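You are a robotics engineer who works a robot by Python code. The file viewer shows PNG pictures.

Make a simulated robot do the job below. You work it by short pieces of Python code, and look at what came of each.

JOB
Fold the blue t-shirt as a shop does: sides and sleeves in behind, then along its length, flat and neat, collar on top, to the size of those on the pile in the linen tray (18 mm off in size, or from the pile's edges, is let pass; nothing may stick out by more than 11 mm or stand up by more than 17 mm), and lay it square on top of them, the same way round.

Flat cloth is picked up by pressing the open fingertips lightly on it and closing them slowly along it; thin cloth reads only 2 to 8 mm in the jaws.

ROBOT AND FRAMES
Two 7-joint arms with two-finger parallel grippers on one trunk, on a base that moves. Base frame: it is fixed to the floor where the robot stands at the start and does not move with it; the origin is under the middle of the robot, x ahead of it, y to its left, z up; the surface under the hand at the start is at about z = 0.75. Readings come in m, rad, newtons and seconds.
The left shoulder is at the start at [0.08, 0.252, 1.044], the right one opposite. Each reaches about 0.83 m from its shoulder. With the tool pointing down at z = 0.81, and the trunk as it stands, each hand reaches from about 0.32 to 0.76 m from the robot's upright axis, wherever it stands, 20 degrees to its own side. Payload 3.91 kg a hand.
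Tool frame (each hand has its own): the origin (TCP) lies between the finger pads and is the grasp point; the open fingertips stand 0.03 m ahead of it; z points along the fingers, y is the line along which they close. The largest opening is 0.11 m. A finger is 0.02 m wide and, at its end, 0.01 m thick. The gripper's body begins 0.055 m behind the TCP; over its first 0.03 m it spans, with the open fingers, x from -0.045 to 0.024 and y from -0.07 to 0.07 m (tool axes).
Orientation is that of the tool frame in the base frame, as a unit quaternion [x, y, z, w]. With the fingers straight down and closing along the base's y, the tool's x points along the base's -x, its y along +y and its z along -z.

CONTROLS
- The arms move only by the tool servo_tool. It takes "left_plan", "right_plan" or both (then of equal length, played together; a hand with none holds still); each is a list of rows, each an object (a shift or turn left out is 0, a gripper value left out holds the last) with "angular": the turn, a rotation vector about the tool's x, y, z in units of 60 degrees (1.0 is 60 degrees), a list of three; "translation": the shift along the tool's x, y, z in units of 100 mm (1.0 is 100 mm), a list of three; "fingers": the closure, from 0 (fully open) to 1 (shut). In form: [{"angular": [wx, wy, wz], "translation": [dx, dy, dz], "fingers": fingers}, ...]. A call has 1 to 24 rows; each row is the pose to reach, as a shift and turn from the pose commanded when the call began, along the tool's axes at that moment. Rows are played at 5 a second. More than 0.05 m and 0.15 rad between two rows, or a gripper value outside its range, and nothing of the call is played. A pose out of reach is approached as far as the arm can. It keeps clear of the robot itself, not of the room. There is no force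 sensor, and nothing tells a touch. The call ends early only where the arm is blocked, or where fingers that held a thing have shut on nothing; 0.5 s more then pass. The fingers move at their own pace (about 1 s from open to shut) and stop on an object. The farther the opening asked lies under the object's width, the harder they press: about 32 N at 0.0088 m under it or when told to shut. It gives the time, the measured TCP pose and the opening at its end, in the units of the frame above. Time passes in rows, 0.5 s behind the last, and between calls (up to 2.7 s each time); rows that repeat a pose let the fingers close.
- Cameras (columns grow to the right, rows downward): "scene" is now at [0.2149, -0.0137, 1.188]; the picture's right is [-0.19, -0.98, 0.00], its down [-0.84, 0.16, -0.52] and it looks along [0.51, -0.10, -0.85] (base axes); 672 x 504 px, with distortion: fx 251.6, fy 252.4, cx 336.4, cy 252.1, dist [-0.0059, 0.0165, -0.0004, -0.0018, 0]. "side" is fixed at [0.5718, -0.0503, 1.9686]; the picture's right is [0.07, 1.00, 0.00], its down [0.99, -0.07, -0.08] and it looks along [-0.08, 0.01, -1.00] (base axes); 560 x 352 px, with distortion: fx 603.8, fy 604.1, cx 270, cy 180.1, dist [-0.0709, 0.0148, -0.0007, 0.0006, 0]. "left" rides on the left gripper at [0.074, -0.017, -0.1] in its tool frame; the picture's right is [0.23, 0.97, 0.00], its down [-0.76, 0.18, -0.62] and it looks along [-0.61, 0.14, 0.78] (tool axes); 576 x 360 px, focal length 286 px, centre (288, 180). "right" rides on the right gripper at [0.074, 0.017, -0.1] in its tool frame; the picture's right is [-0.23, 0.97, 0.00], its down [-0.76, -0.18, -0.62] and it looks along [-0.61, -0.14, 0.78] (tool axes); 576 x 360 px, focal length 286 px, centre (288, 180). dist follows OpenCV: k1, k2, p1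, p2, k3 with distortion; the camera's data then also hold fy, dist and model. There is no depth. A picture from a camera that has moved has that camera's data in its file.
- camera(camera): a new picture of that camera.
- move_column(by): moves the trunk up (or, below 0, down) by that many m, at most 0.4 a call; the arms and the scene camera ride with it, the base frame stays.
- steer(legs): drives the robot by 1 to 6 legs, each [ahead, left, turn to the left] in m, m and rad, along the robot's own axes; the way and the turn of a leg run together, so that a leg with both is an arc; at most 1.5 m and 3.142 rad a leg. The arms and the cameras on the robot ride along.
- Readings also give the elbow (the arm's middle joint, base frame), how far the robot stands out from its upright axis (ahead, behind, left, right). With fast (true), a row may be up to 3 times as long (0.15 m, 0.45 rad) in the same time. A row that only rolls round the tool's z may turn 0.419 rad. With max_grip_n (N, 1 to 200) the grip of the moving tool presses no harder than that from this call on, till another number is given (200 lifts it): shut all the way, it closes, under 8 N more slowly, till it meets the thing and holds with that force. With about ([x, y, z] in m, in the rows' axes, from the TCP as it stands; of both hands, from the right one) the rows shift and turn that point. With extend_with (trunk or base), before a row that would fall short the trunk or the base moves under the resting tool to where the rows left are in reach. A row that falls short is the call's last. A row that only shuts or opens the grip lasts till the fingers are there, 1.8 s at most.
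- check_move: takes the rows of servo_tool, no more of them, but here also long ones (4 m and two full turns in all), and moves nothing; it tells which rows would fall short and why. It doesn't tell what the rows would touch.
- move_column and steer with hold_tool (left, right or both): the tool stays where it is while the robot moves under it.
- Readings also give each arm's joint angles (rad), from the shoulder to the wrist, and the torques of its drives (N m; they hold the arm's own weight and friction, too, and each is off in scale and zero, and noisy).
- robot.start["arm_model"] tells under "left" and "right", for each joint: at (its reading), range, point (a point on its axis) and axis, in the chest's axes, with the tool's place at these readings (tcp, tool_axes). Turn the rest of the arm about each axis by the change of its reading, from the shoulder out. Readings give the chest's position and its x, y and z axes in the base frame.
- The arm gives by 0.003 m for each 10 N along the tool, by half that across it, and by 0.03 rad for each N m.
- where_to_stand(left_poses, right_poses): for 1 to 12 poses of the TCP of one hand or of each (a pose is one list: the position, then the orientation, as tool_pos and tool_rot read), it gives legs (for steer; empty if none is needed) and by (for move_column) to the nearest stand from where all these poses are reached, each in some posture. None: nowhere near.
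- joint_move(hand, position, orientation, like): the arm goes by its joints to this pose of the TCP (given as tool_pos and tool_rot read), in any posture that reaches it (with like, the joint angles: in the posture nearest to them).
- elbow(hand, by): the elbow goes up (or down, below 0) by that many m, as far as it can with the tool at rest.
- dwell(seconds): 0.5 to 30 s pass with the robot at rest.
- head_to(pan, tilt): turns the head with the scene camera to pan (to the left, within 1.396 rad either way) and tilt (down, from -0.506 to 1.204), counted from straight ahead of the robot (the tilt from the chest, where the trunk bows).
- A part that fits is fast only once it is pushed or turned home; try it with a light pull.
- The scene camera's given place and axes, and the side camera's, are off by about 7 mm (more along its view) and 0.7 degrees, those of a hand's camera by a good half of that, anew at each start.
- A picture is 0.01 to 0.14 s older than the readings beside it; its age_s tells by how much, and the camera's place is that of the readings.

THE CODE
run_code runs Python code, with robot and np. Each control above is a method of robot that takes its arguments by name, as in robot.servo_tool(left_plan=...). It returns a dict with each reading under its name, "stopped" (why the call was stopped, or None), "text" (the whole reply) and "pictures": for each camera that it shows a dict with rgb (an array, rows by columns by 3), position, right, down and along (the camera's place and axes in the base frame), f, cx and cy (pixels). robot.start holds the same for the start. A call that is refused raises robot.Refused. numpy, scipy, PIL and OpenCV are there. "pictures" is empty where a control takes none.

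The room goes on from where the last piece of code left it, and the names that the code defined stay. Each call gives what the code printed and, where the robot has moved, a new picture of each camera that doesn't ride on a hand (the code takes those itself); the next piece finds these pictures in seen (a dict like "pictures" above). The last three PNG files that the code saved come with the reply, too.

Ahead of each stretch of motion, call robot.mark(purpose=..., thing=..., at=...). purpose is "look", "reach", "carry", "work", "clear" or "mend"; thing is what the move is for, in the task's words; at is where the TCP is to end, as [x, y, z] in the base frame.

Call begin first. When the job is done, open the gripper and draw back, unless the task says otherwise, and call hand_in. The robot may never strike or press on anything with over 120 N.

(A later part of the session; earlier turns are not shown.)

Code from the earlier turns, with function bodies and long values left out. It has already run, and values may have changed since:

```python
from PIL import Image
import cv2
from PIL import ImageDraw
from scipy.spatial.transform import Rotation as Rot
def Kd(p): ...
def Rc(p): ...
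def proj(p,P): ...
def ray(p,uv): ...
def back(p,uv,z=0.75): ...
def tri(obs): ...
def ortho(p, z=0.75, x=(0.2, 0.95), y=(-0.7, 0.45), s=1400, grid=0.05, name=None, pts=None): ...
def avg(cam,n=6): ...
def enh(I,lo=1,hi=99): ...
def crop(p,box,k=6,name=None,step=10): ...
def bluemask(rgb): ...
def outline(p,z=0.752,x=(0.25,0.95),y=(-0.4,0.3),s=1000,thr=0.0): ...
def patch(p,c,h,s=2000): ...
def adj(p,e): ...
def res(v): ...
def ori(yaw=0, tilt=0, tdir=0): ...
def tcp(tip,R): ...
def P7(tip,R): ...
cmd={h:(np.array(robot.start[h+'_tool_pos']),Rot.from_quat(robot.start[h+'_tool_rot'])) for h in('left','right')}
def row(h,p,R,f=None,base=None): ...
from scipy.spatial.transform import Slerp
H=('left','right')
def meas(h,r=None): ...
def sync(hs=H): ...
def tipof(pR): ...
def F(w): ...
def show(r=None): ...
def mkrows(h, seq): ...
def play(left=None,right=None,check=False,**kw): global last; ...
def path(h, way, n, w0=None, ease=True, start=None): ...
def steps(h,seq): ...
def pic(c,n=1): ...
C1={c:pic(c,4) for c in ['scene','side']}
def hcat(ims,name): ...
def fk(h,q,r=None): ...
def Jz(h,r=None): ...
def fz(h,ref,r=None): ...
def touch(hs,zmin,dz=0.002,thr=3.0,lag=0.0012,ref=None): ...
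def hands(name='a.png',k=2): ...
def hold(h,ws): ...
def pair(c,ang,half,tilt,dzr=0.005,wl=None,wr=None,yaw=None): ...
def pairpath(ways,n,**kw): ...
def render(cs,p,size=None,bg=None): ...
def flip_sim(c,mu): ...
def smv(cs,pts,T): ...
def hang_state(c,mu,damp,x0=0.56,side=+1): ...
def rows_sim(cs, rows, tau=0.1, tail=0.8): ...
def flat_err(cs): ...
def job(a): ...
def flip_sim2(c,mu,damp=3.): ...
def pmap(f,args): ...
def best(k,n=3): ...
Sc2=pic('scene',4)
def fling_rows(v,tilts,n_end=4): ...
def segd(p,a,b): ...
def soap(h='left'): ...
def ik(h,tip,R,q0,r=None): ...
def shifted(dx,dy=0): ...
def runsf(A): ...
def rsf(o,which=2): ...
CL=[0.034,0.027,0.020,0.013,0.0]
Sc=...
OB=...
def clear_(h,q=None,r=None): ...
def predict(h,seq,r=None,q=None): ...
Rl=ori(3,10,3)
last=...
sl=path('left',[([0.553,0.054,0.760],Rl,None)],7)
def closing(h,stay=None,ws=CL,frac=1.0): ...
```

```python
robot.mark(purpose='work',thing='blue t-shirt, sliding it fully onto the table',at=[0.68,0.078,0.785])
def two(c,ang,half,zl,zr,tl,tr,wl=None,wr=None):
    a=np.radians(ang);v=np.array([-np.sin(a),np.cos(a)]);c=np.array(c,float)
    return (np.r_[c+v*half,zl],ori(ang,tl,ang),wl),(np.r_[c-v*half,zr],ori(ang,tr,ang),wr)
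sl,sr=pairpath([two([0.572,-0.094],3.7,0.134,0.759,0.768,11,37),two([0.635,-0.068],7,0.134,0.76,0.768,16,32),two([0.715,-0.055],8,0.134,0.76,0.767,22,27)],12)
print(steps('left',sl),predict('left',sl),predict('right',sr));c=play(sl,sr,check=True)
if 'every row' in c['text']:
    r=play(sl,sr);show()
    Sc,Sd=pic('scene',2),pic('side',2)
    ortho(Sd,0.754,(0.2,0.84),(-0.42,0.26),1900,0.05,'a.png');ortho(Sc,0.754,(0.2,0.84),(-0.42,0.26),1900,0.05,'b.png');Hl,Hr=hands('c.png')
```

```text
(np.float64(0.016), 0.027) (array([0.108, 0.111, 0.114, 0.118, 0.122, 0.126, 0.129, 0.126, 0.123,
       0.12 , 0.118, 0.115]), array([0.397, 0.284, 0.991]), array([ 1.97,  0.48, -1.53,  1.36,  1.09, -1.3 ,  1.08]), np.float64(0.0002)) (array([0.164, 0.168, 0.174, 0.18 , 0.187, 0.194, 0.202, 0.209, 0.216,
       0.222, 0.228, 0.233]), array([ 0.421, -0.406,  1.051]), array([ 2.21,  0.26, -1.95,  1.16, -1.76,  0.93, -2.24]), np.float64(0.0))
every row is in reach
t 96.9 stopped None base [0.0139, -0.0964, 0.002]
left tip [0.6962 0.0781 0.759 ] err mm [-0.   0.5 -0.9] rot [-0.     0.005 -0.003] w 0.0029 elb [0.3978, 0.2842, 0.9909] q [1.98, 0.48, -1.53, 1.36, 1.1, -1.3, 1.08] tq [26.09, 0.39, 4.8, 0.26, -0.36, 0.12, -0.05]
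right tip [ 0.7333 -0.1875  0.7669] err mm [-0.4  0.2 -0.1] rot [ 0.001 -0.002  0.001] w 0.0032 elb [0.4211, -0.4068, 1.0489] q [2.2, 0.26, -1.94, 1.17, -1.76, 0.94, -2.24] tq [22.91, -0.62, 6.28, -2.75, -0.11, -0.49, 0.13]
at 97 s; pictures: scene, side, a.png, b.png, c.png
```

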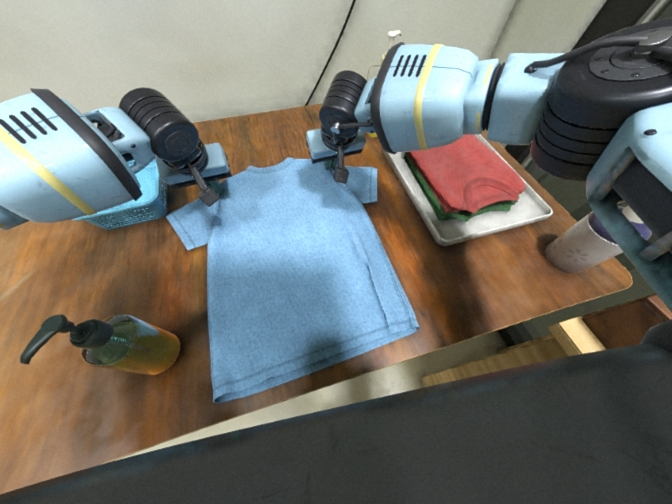

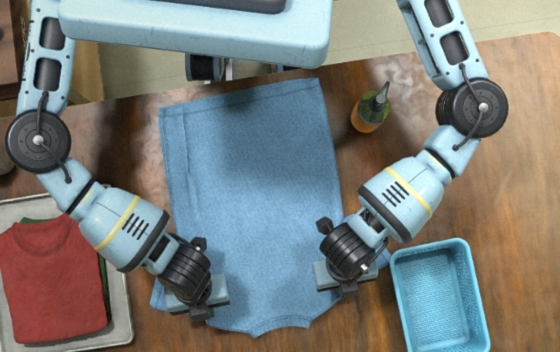

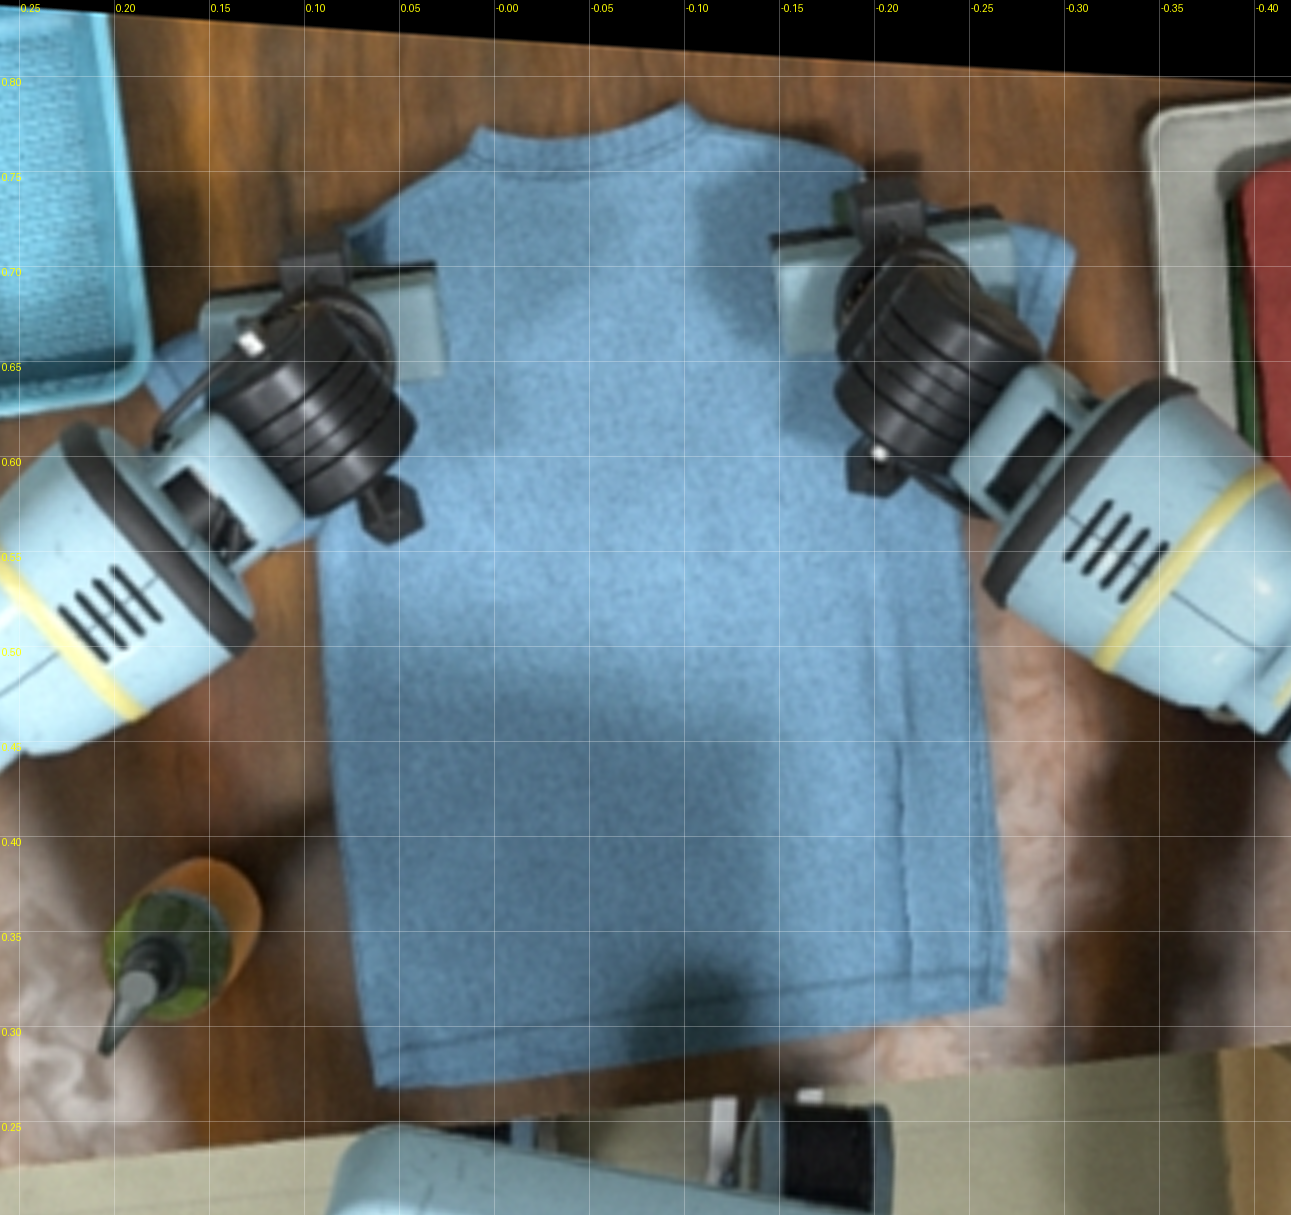

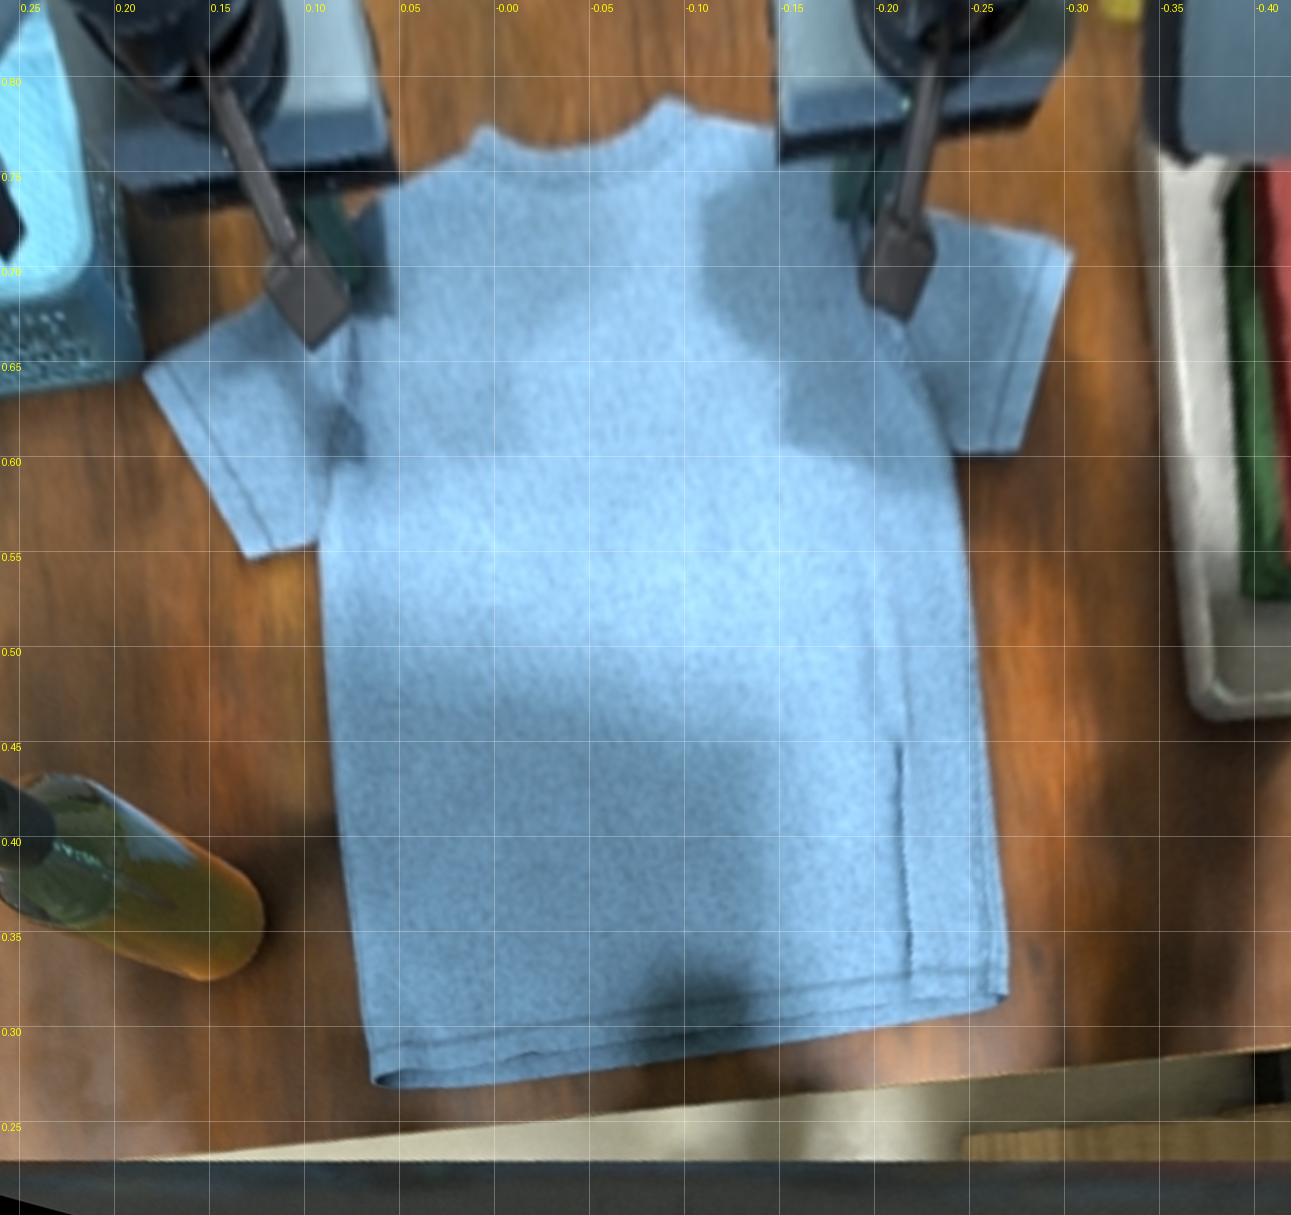

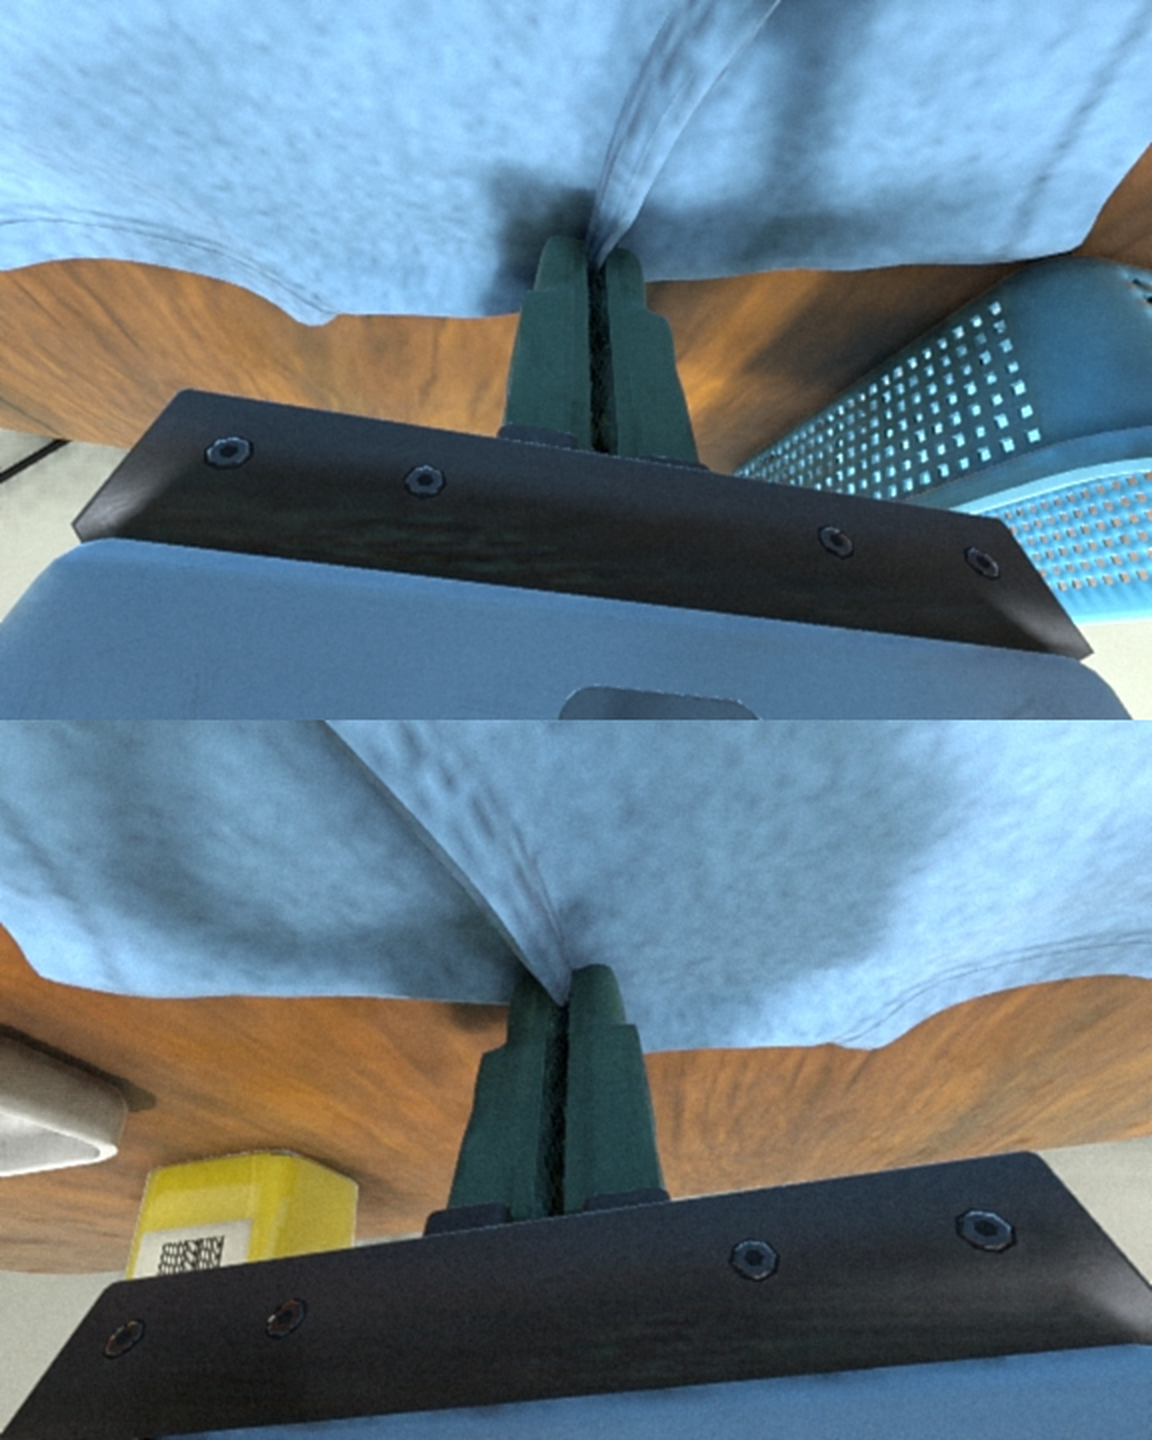

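```python
robot.mark(purpose='clear',thing='shoulders of the blue t-shirt',at=[0.68,0.09,0.82])
ref=last
r=play(path('left',[(tipof(cmd['left'])*[1,1,0]+[0,-0.003,0.7525],cmd['left'][1],None)],2),path('right',[(tipof(cmd['right'])*[1,1,0]+[0,-0.003,0.759],cmd['right'][1],None)],2))
print([(round(fz(h,ref),1),round((meas(h)[0][2]-cmd[h][0][2])*1000,1)) for h in H])
def opening(h,stay,ws,frac=1.0):
    t,R=tipof(cmd[h]),cmd[h][1];w0=last[h+'_grip_width'];d=np.array([stay[0],stay[1],0.])/np.hypot(*stay[:2])
    return [(t-d*frac*(w-w0)/2,R,w) for w in ws]
a8=np.radians(8);vv=np.array([-np.sin(a8),np.cos(a8),0]);uu=np.array([np.cos(a8),np.sin(a8),0])
OP=[0.013,0.022,0.031,0.040]
sl=opening('left',-vv,OP);sr=opening('right',vv,OP)
sl+=[sl[-1]]+path('left',[(sl[-1][0]+[-0.01,0,0.05],sl[-1][1],None)],3,start=sl[-1][:2])
sr+=[sr[-1]]+path('right',[(sr[-1][0]+[-0.02,0,0.06],sr[-1][1],None)],3,start=sr[-1][:2])
r=play(sl,sr);show()
def look(x=(0.22,0.84),y=(-0.42,0.26),s=1900,z=0.754):
    global Sc,Sd,Hl,Hr
    Sc,Sd=pic('scene',2),pic('side',2)
    ortho(Sd,z,x,y,s,0.05,'a.png');ortho(Sc,z,x,y,s,0.05,'b.png');Hl,Hr=hands('c.png')
look()
```

```text
[(4.5, np.float64(1.6)), (5.3, np.float64(2.2))]
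t 99.8 stopped None base [0.014, -0.0964, 0.002]
left tip [0.6836 0.0935 0.8022] err mm [-0.1  0.5 -0.3] rot [-0.002  0.003 -0.003] w 0.04 elb [0.391, 0.3069, 1.01] q [2.04, 0.56, -1.5, 1.47, 1.14, -1.38, 1.08] tq [24.46, -1.32, 4.57, -0.67, -0.25, 0.16, -0.17]
right tip [ 0.7165 -0.2089  0.8193] err mm [0.3 0.  0.3] rot [-0.    -0.002  0.   ] w 0.04 elb [0.4099, -0.4402, 1.087] q [2.33, 0.37, -1.94, 1.34, -1.72, 1.0, -2.22] tq [21.26, -1.52, 6.88, -3.25, -0.09, -0.29, 0.09]
at 100 s; pictures: scene, side, a.png, b.png, c.png
```

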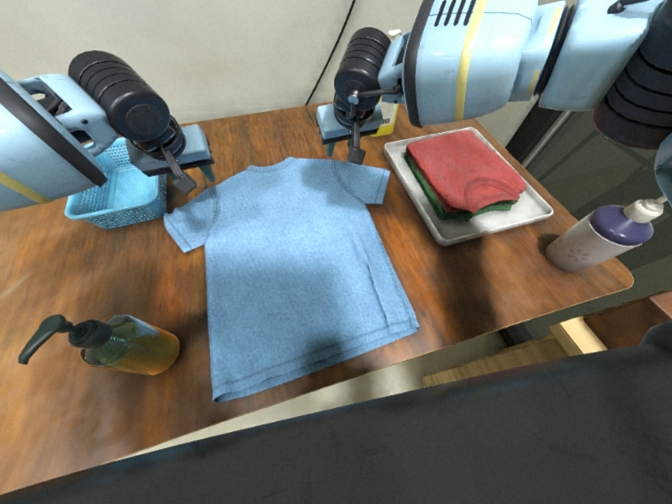

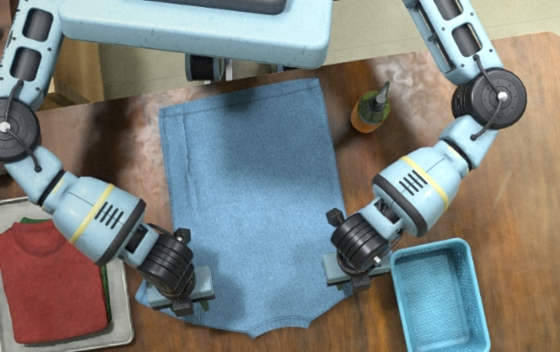

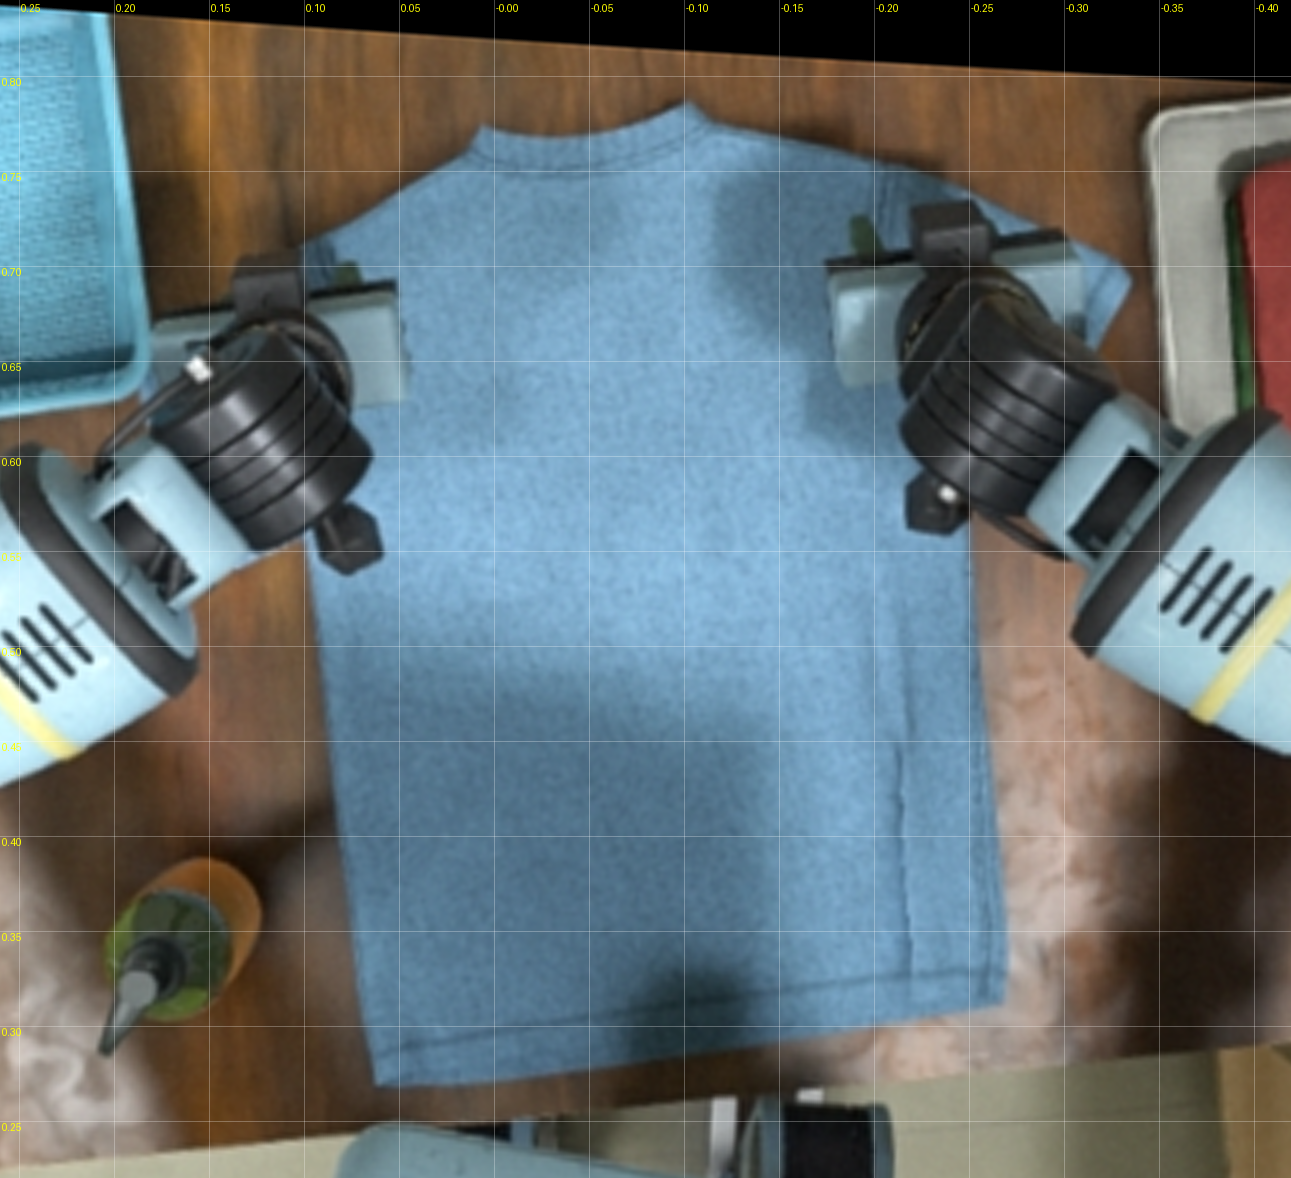

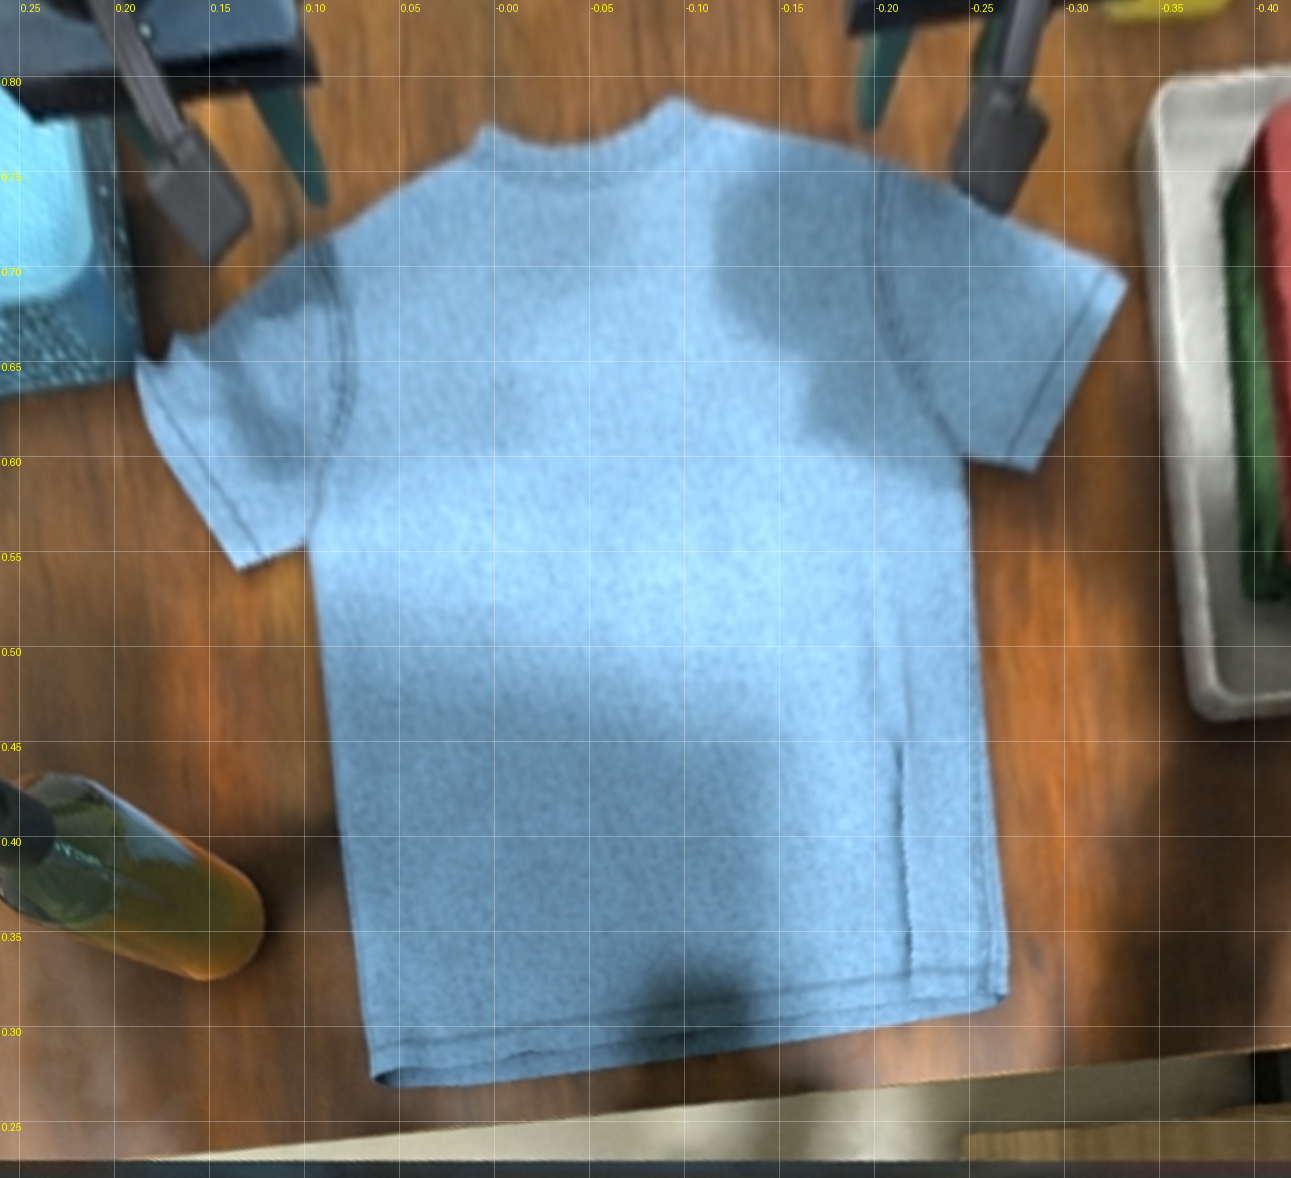

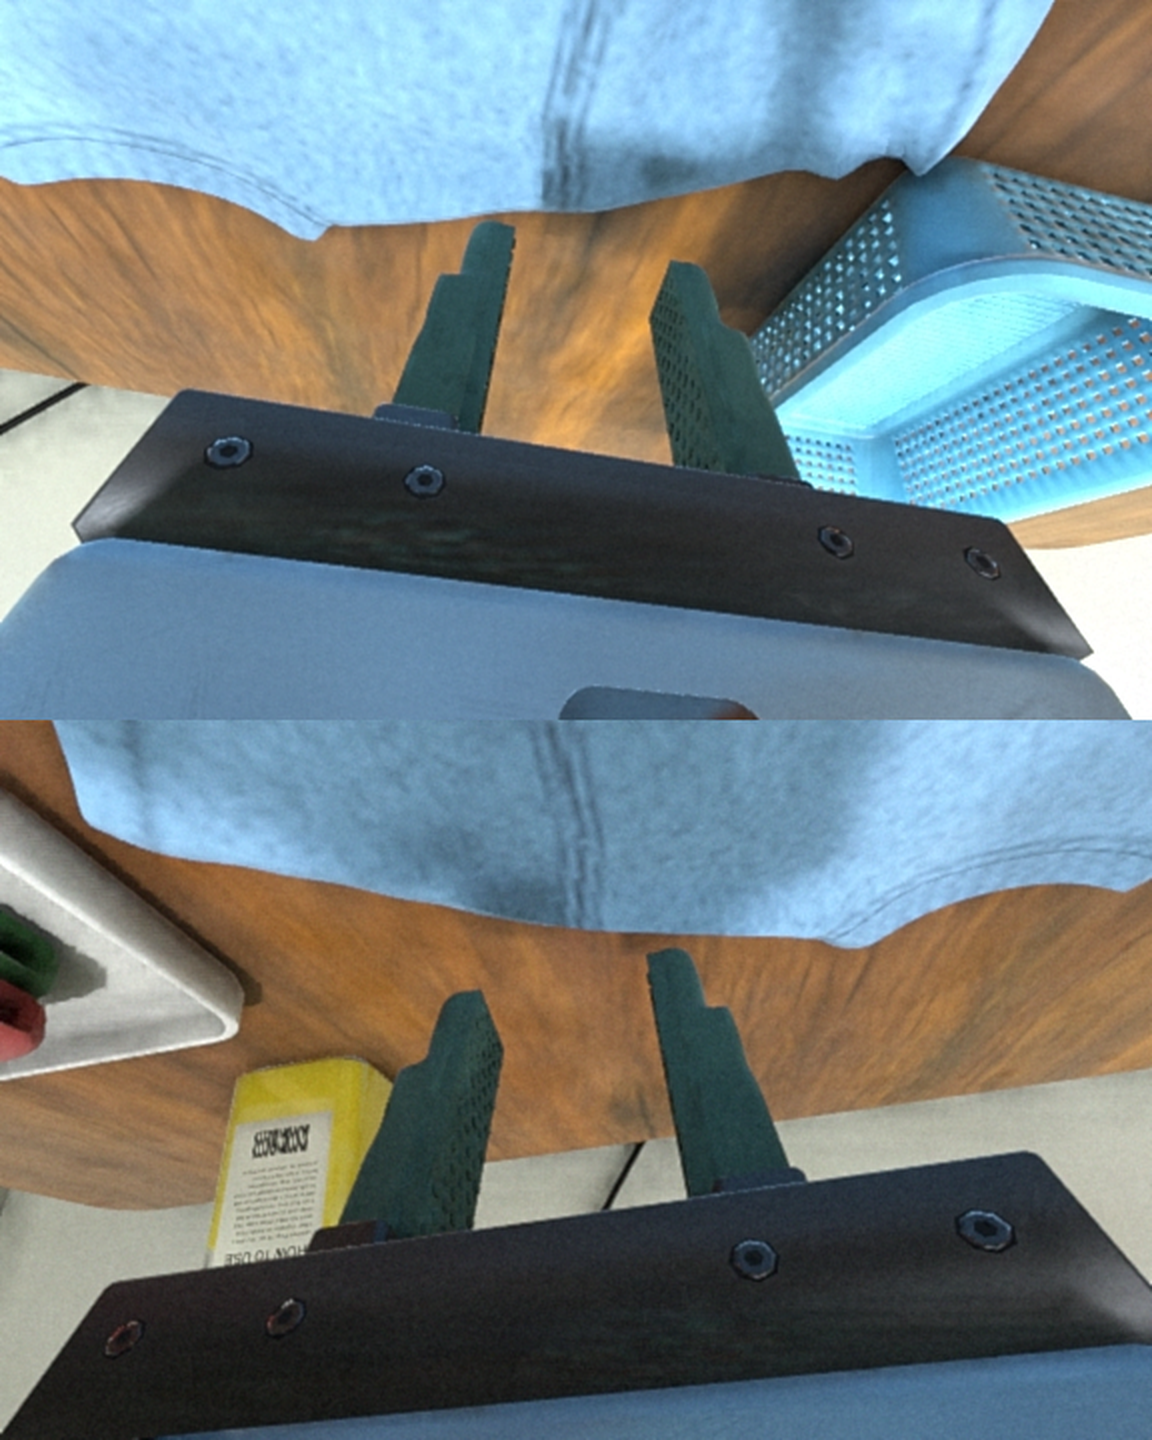

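```python
ANG=7.3;a_=np.radians(ANG);uu=np.array([np.cos(a_),np.sin(a_),0]);vv=np.array([-np.sin(a_),np.cos(a_),0]);O_=np.array([0.29,-0.110,0])
def W(u,v,z): return O_+u*uu+v*vv+[0,0,z]
def UV(p): d=np.r_[p[:2],0]-O_; return np.round([d@uu,d@vv],4)
def orthoUV(p,z=0.754,u=(-0.03,0.53),v=(-0.3,0.3),s=2000,grid=0.05,lines=(),name=None):
    Wd=int((v[1]-v[0])*s);Hh=int((u[1]-u[0])*s)
    U_,V_=np.meshgrid(u[1]-(np.arange(Hh)+.5)/s,v[1]-(np.arange(Wd)+.5)/s,indexing='ij')
    uv=proj(p,O_+U_[...,None]*uu+V_[...,None]*vv+[0,0,z]).astype(np.float32)
    I=Image.fromarray(cv2.remap(p['rgb'],uv[...,0],uv[...,1],cv2.INTER_CUBIC));d=ImageDraw.Draw(I,'RGBA')
    if grid:
        for g in np.arange(np.ceil(u[0]/grid)*grid,u[1],grid): y=(u[1]-g)*s;d.line([(0,y),(Wd,y)],fill=(255,255,255,60));d.text((2,y),'%.2f'%g,fill=(255,255,0,255))
        for g in np.arange(np.ceil(v[0]/grid)*grid,v[1],grid): x=(v[1]-g)*s;d.line([(x,0),(x,Hh)],fill=(255,255,255,60));d.text((x+2,2),'%.2f'%g,fill=(255,255,0,255))
    for g in lines: x=(v[1]-g)*s;d.line([(x,0),(x,Hh)],fill=(255,0,0,120))
    if name:I.save(name)
    return I
Rsl=ori(ANG,28,ANG);Rv=ori(ANG,0,ANG)
sl=path('left',[([0.635,0.115,0.80],Rsl,0.04),([0.622,0.147,0.782],Rsl,0.04)],8)
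sr=path('right',[([0.52,-0.13,0.85],ori(ANG,12,ANG),0.042),(W(0.04,0.12,0.81),Rv,0.042),(W(0.02,0.144,0.775),Rv,0.042)],16)
print(steps('left',sl),steps('right',sr));print(predict('left',sl),predict('right',sr));c=play(sl,sr,check=True)
def arc(u,v0,f,z0,z1,hf,n,R0,R1=None):
    r=v0-f;th=np.linspace(0,np.pi,n+1)[1:];sl_=Slerp([0,1],Rot.concatenate([R0,R0 if R1 is None else R1]))
    return [(W(u,f+r*np.cos(t),z0+(z1-z0)*t/np.pi+hf*abs(r)*np.sin(t)),sl_(t/np.pi),None) for t in th]
fl=arc(0.367,0.225,0.098,0.755,0.775,0.8,14,Rsl);fr=arc(0.02,0.135,0.098,0.757,0.775,0.8,14,Rv)
print(predict('left',sl+fl),predict('right',sr+fr));c=play(sl+[sl[-1]]*8+fl,sr+fr,check=True)
hcat([orthoUV(Sc,u=(-0.03,0.25),v=(-0.2,-0.04),s=4000,grid=0.02),orthoUV(Hl,u=(0.25,0.45),v=(0.13,0.29),s=4000,grid=0.02)],'a.png')
```

```text
(np.float64(0.015), 0.029) (np.float64(0.043), 0.048)
(array([0.14 , 0.146, 0.145, 0.14 , 0.137, 0.134, 0.133, 0.133]), array([0.337, 0.382, 1.001]), array([ 1.98,  0.83, -1.55,  1.86,  0.97, -1.32,  1.23]), np.float64(0.0002)) (array([0.228, 0.232, 0.237, 0.243, 0.251, 0.26 , 0.271, 0.283, 0.253,
       0.221, 0.193, 0.172, 0.156, 0.146, 0.14 , 0.136]), array([ 0.402, -0.234,  1.099]), array([ 2.36, -0.26, -1.83,  1.85, -1.46,  1.21, -1.21]), np.float64(0.0))
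every row is in reach
(array([0.14 , 0.146, 0.145, 0.14 , 0.137, 0.134, 0.133, 0.133, 0.137,
       0.143, 0.15 , 0.155, 0.158, 0.153, 0.143, 0.133, 0.124, 0.115,
       0.106, 0.098, 0.088, 0.078]), array([0.424, 0.173, 0.993]), array([ 2.01,  0.14, -1.58,  1.36,  0.95, -1.41,  1.41]), np.float64(0.0002)) (array([0.228, 0.232, 0.237, 0.243, 0.251, 0.26 , 0.271, 0.283, 0.253,
       0.221, 0.193, 0.172, 0.156, 0.146, 0.14 , 0.136, 0.145, 0.147,
       0.151, 0.156, 0.162, 0.168, 0.176, 0.183, 0.19 , 0.197, 0.202,
       0.206, 0.208, 0.209]), array([ 0.417, -0.309,  1.111]), array([ 2.39, -0.03, -1.88,  2.11, -1.52,  1.18, -1.18]), np.float64(0.0002))
every row is in reach
at 100 s; pictures: scene, side, a.png
```

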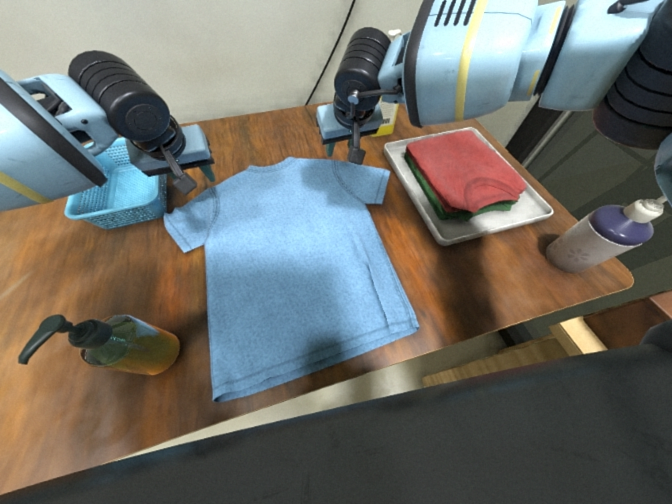

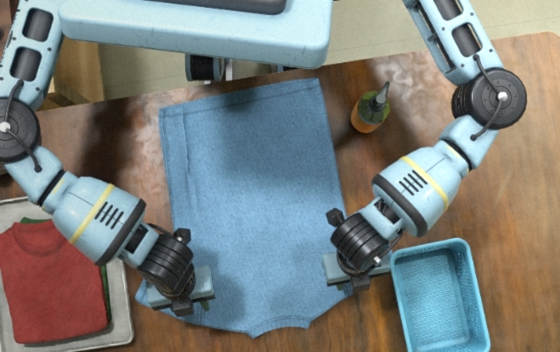

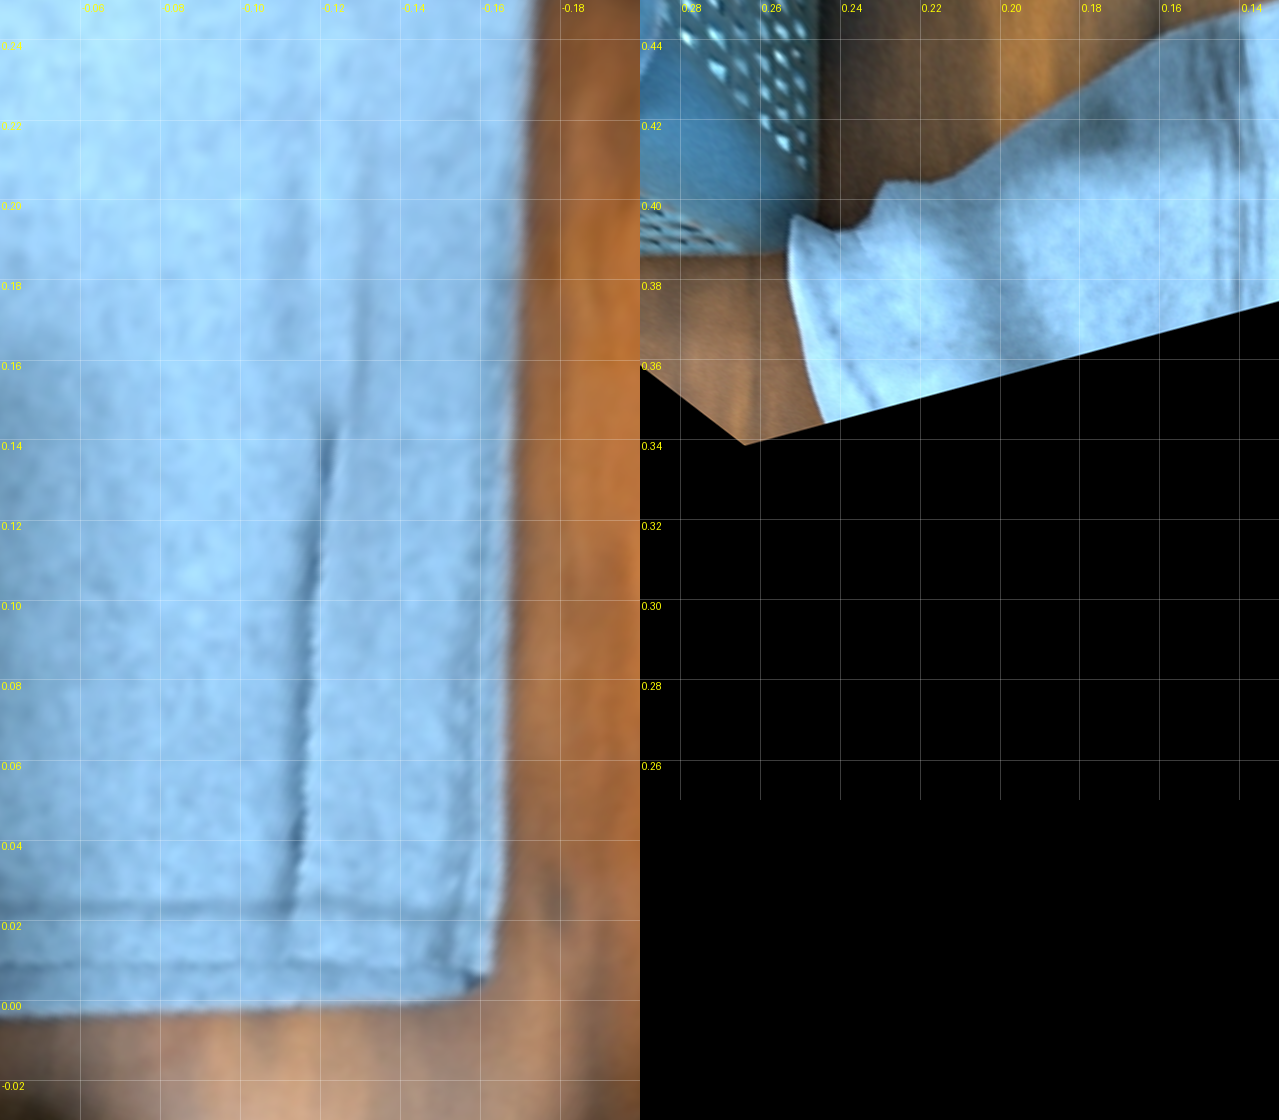

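```python
robot.mark(purpose='reach',thing='left sleeve and left hem corner of the blue t-shirt',at=[0.62,0.148,0.785])
last=robot.elbow(hand='left',by=0.10);print(last['stopped'],last['left_elbow'])
sl=path('left',[(W(0.345,0.19,0.80),Rsl,0.036),(W(0.360,0.214,0.778),Rsl,0.036)],12)
sr=path('right',[([0.52,-0.13,0.85],ori(ANG,12,ANG),0.042),(W(0.04,0.12,0.81),Rv,0.04),(W(0.02,0.144,0.775),Rv,0.04)],16)
print(predict('left',sl+fl));c=play(sl,sr,check=True)
if 'every row' in c['text']:
    r=play(sl,sr);show();Hl,Hr=hands('c.png')
    hcat([orthoUV(Hl,u=(0.3,0.45),v=(0.14,0.29),s=4000,grid=0.01),orthoUV(Hr,u=(-0.04,0.11),v=(0.07,0.22),s=4000,grid=0.01)],'a.png')
```

```text
None [0.3951, 0.2831, 1.1142]
(array([0.184, 0.189, 0.184, 0.177, 0.169, 0.162, 0.156, 0.153, 0.151,
       0.15 , 0.149, 0.15 , 0.155, 0.166, 0.177, 0.189, 0.199, 0.207,
       0.203, 0.198, 0.192, 0.186, 0.178, 0.171, 0.163, 0.156]), array([0.423, 0.142, 1.098]), array([ 2.36,  0.03, -2.12,  1.35,  1.37, -1.04,  1.58]), np.float64(0.0002))
every row is in reach
t 105.5 stopped None base [0.014, -0.0965, 0.002]
left tip [0.6205 0.1482 0.7772] err mm [ 0.6  0.2 -0.8] rot [-0.001  0.001  0.002] w 0.0368 elb [0.3521, 0.3612, 1.101] q [2.43, 0.73, -2.17, 1.86, 1.13, -1.0, 1.44] tq [21.94, -3.18, 4.73, -2.46, -0.34, 0.08, -0.15]
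right tip [0.2906 0.0351 0.7746] err mm [-1.  -0.2 -0.4] rot [-0.004 -0.004 -0.001] w 0.04 elb [0.41, -0.2449, 1.0379] q [2.14, -0.22, -1.72, 1.85, -1.62, 1.44, -1.19] tq [14.06, -0.49, 7.18, -0.98, 0.03, -0.21, 0.16]
at 105 s; pictures: scene, side, c.png, a.png
```

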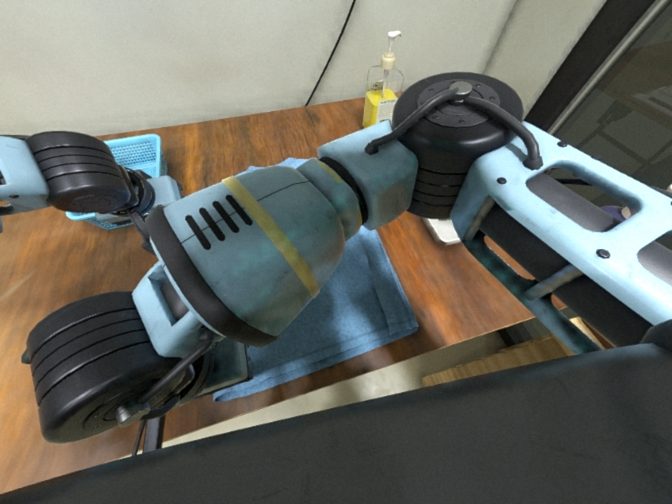

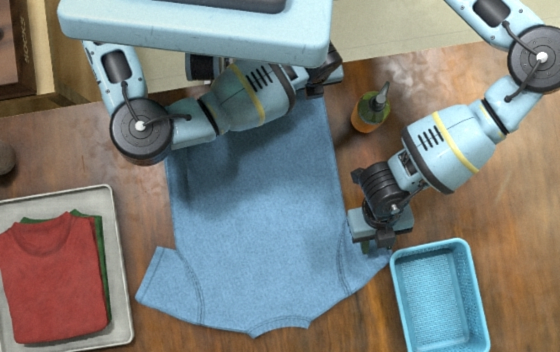

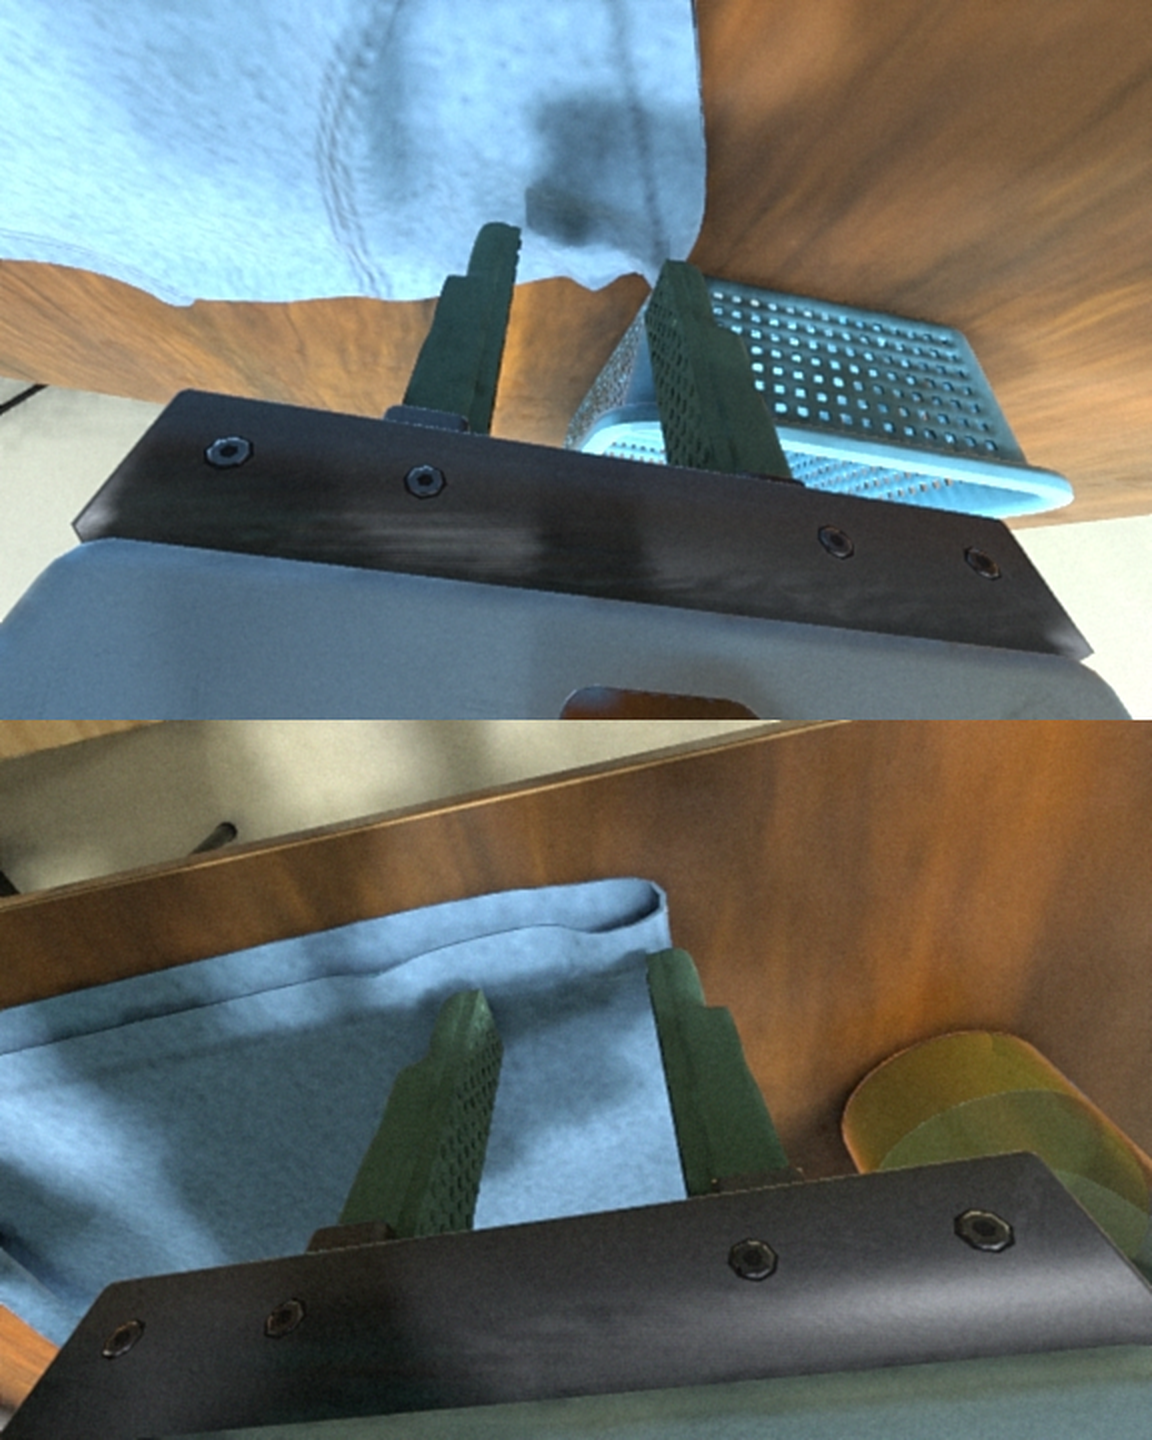

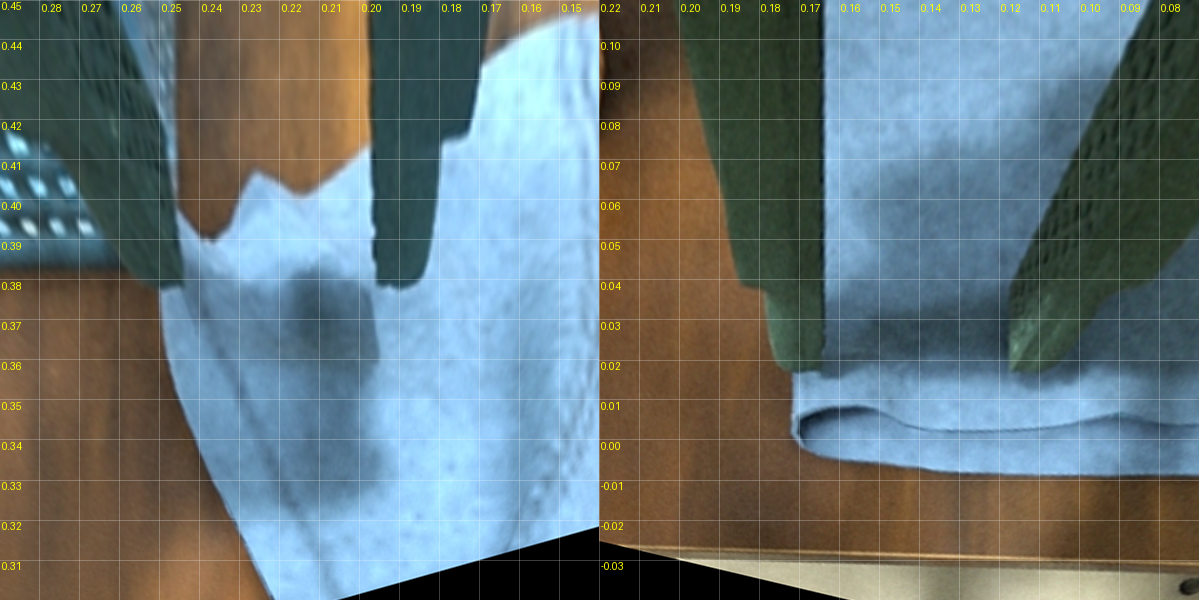

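```python
r=play(path('left',[(W(0.373,0.217,0.758),Rsl,None)],3),path('right',[(W(0.016,0.142,0.762),Rv,None)],3));ref=last
touch(H,0.744)
sl=closing('left',-vv,[0.029,0.021,0.013,0.0,0.0]);sr=closing('right',-vv,[0.032,0.023,0.013,0.0,0.0])
r=play(sl,sr);show();print([UV(tipof(meas(h))) for h in H]);Hl,Hr=hands('c.png')
```

```text
left z 0.7560 lag 0.6 mm  F 0.3
right z 0.7600 lag -0.1 mm  F 1.3
left z 0.7540 lag 1.0 mm  F 2.7
right z 0.7580 lag -0.1 mm  F 0.7
left z 0.7520 lag 2.8 mm  F 7.2
right z 0.7560 lag 0.1 mm  F 2.2
right z 0.7540 lag 0.6 mm  F 1.6
right z 0.7520 lag 1.6 mm  F 4.8
t 111.8 stopped None base [0.014, -0.0964, 0.002]
left tip [0.6351 0.1373 0.7543] err mm [0.4 0.6 2.2] rot [-0.001 -0.008  0.004] w 0.0035 elb [0.3659, 0.3459, 1.084] q [2.36, 0.68, -2.15, 1.78, 1.09, -0.97, 1.46] tq [18.77, -3.14, 3.11, -1.79, 0.3, 0.23, -0.06]
right tip [0.2898 0.0156 0.7539] err mm [-0.4  0.5  1.9] rot [ 0.002 -0.002  0.003] w 0.0045 elb [0.4151, -0.2621, 1.0271] q [2.12, -0.17, -1.76, 1.91, -1.67, 1.4, -1.18] tq [13.82, -1.55, 5.31, -1.02, 0.23, 0.13, 0.16]
[array([0.3737, 0.2015]), array([0.0157, 0.1246])]
at 112 s; pictures: scene, side, c.png
```

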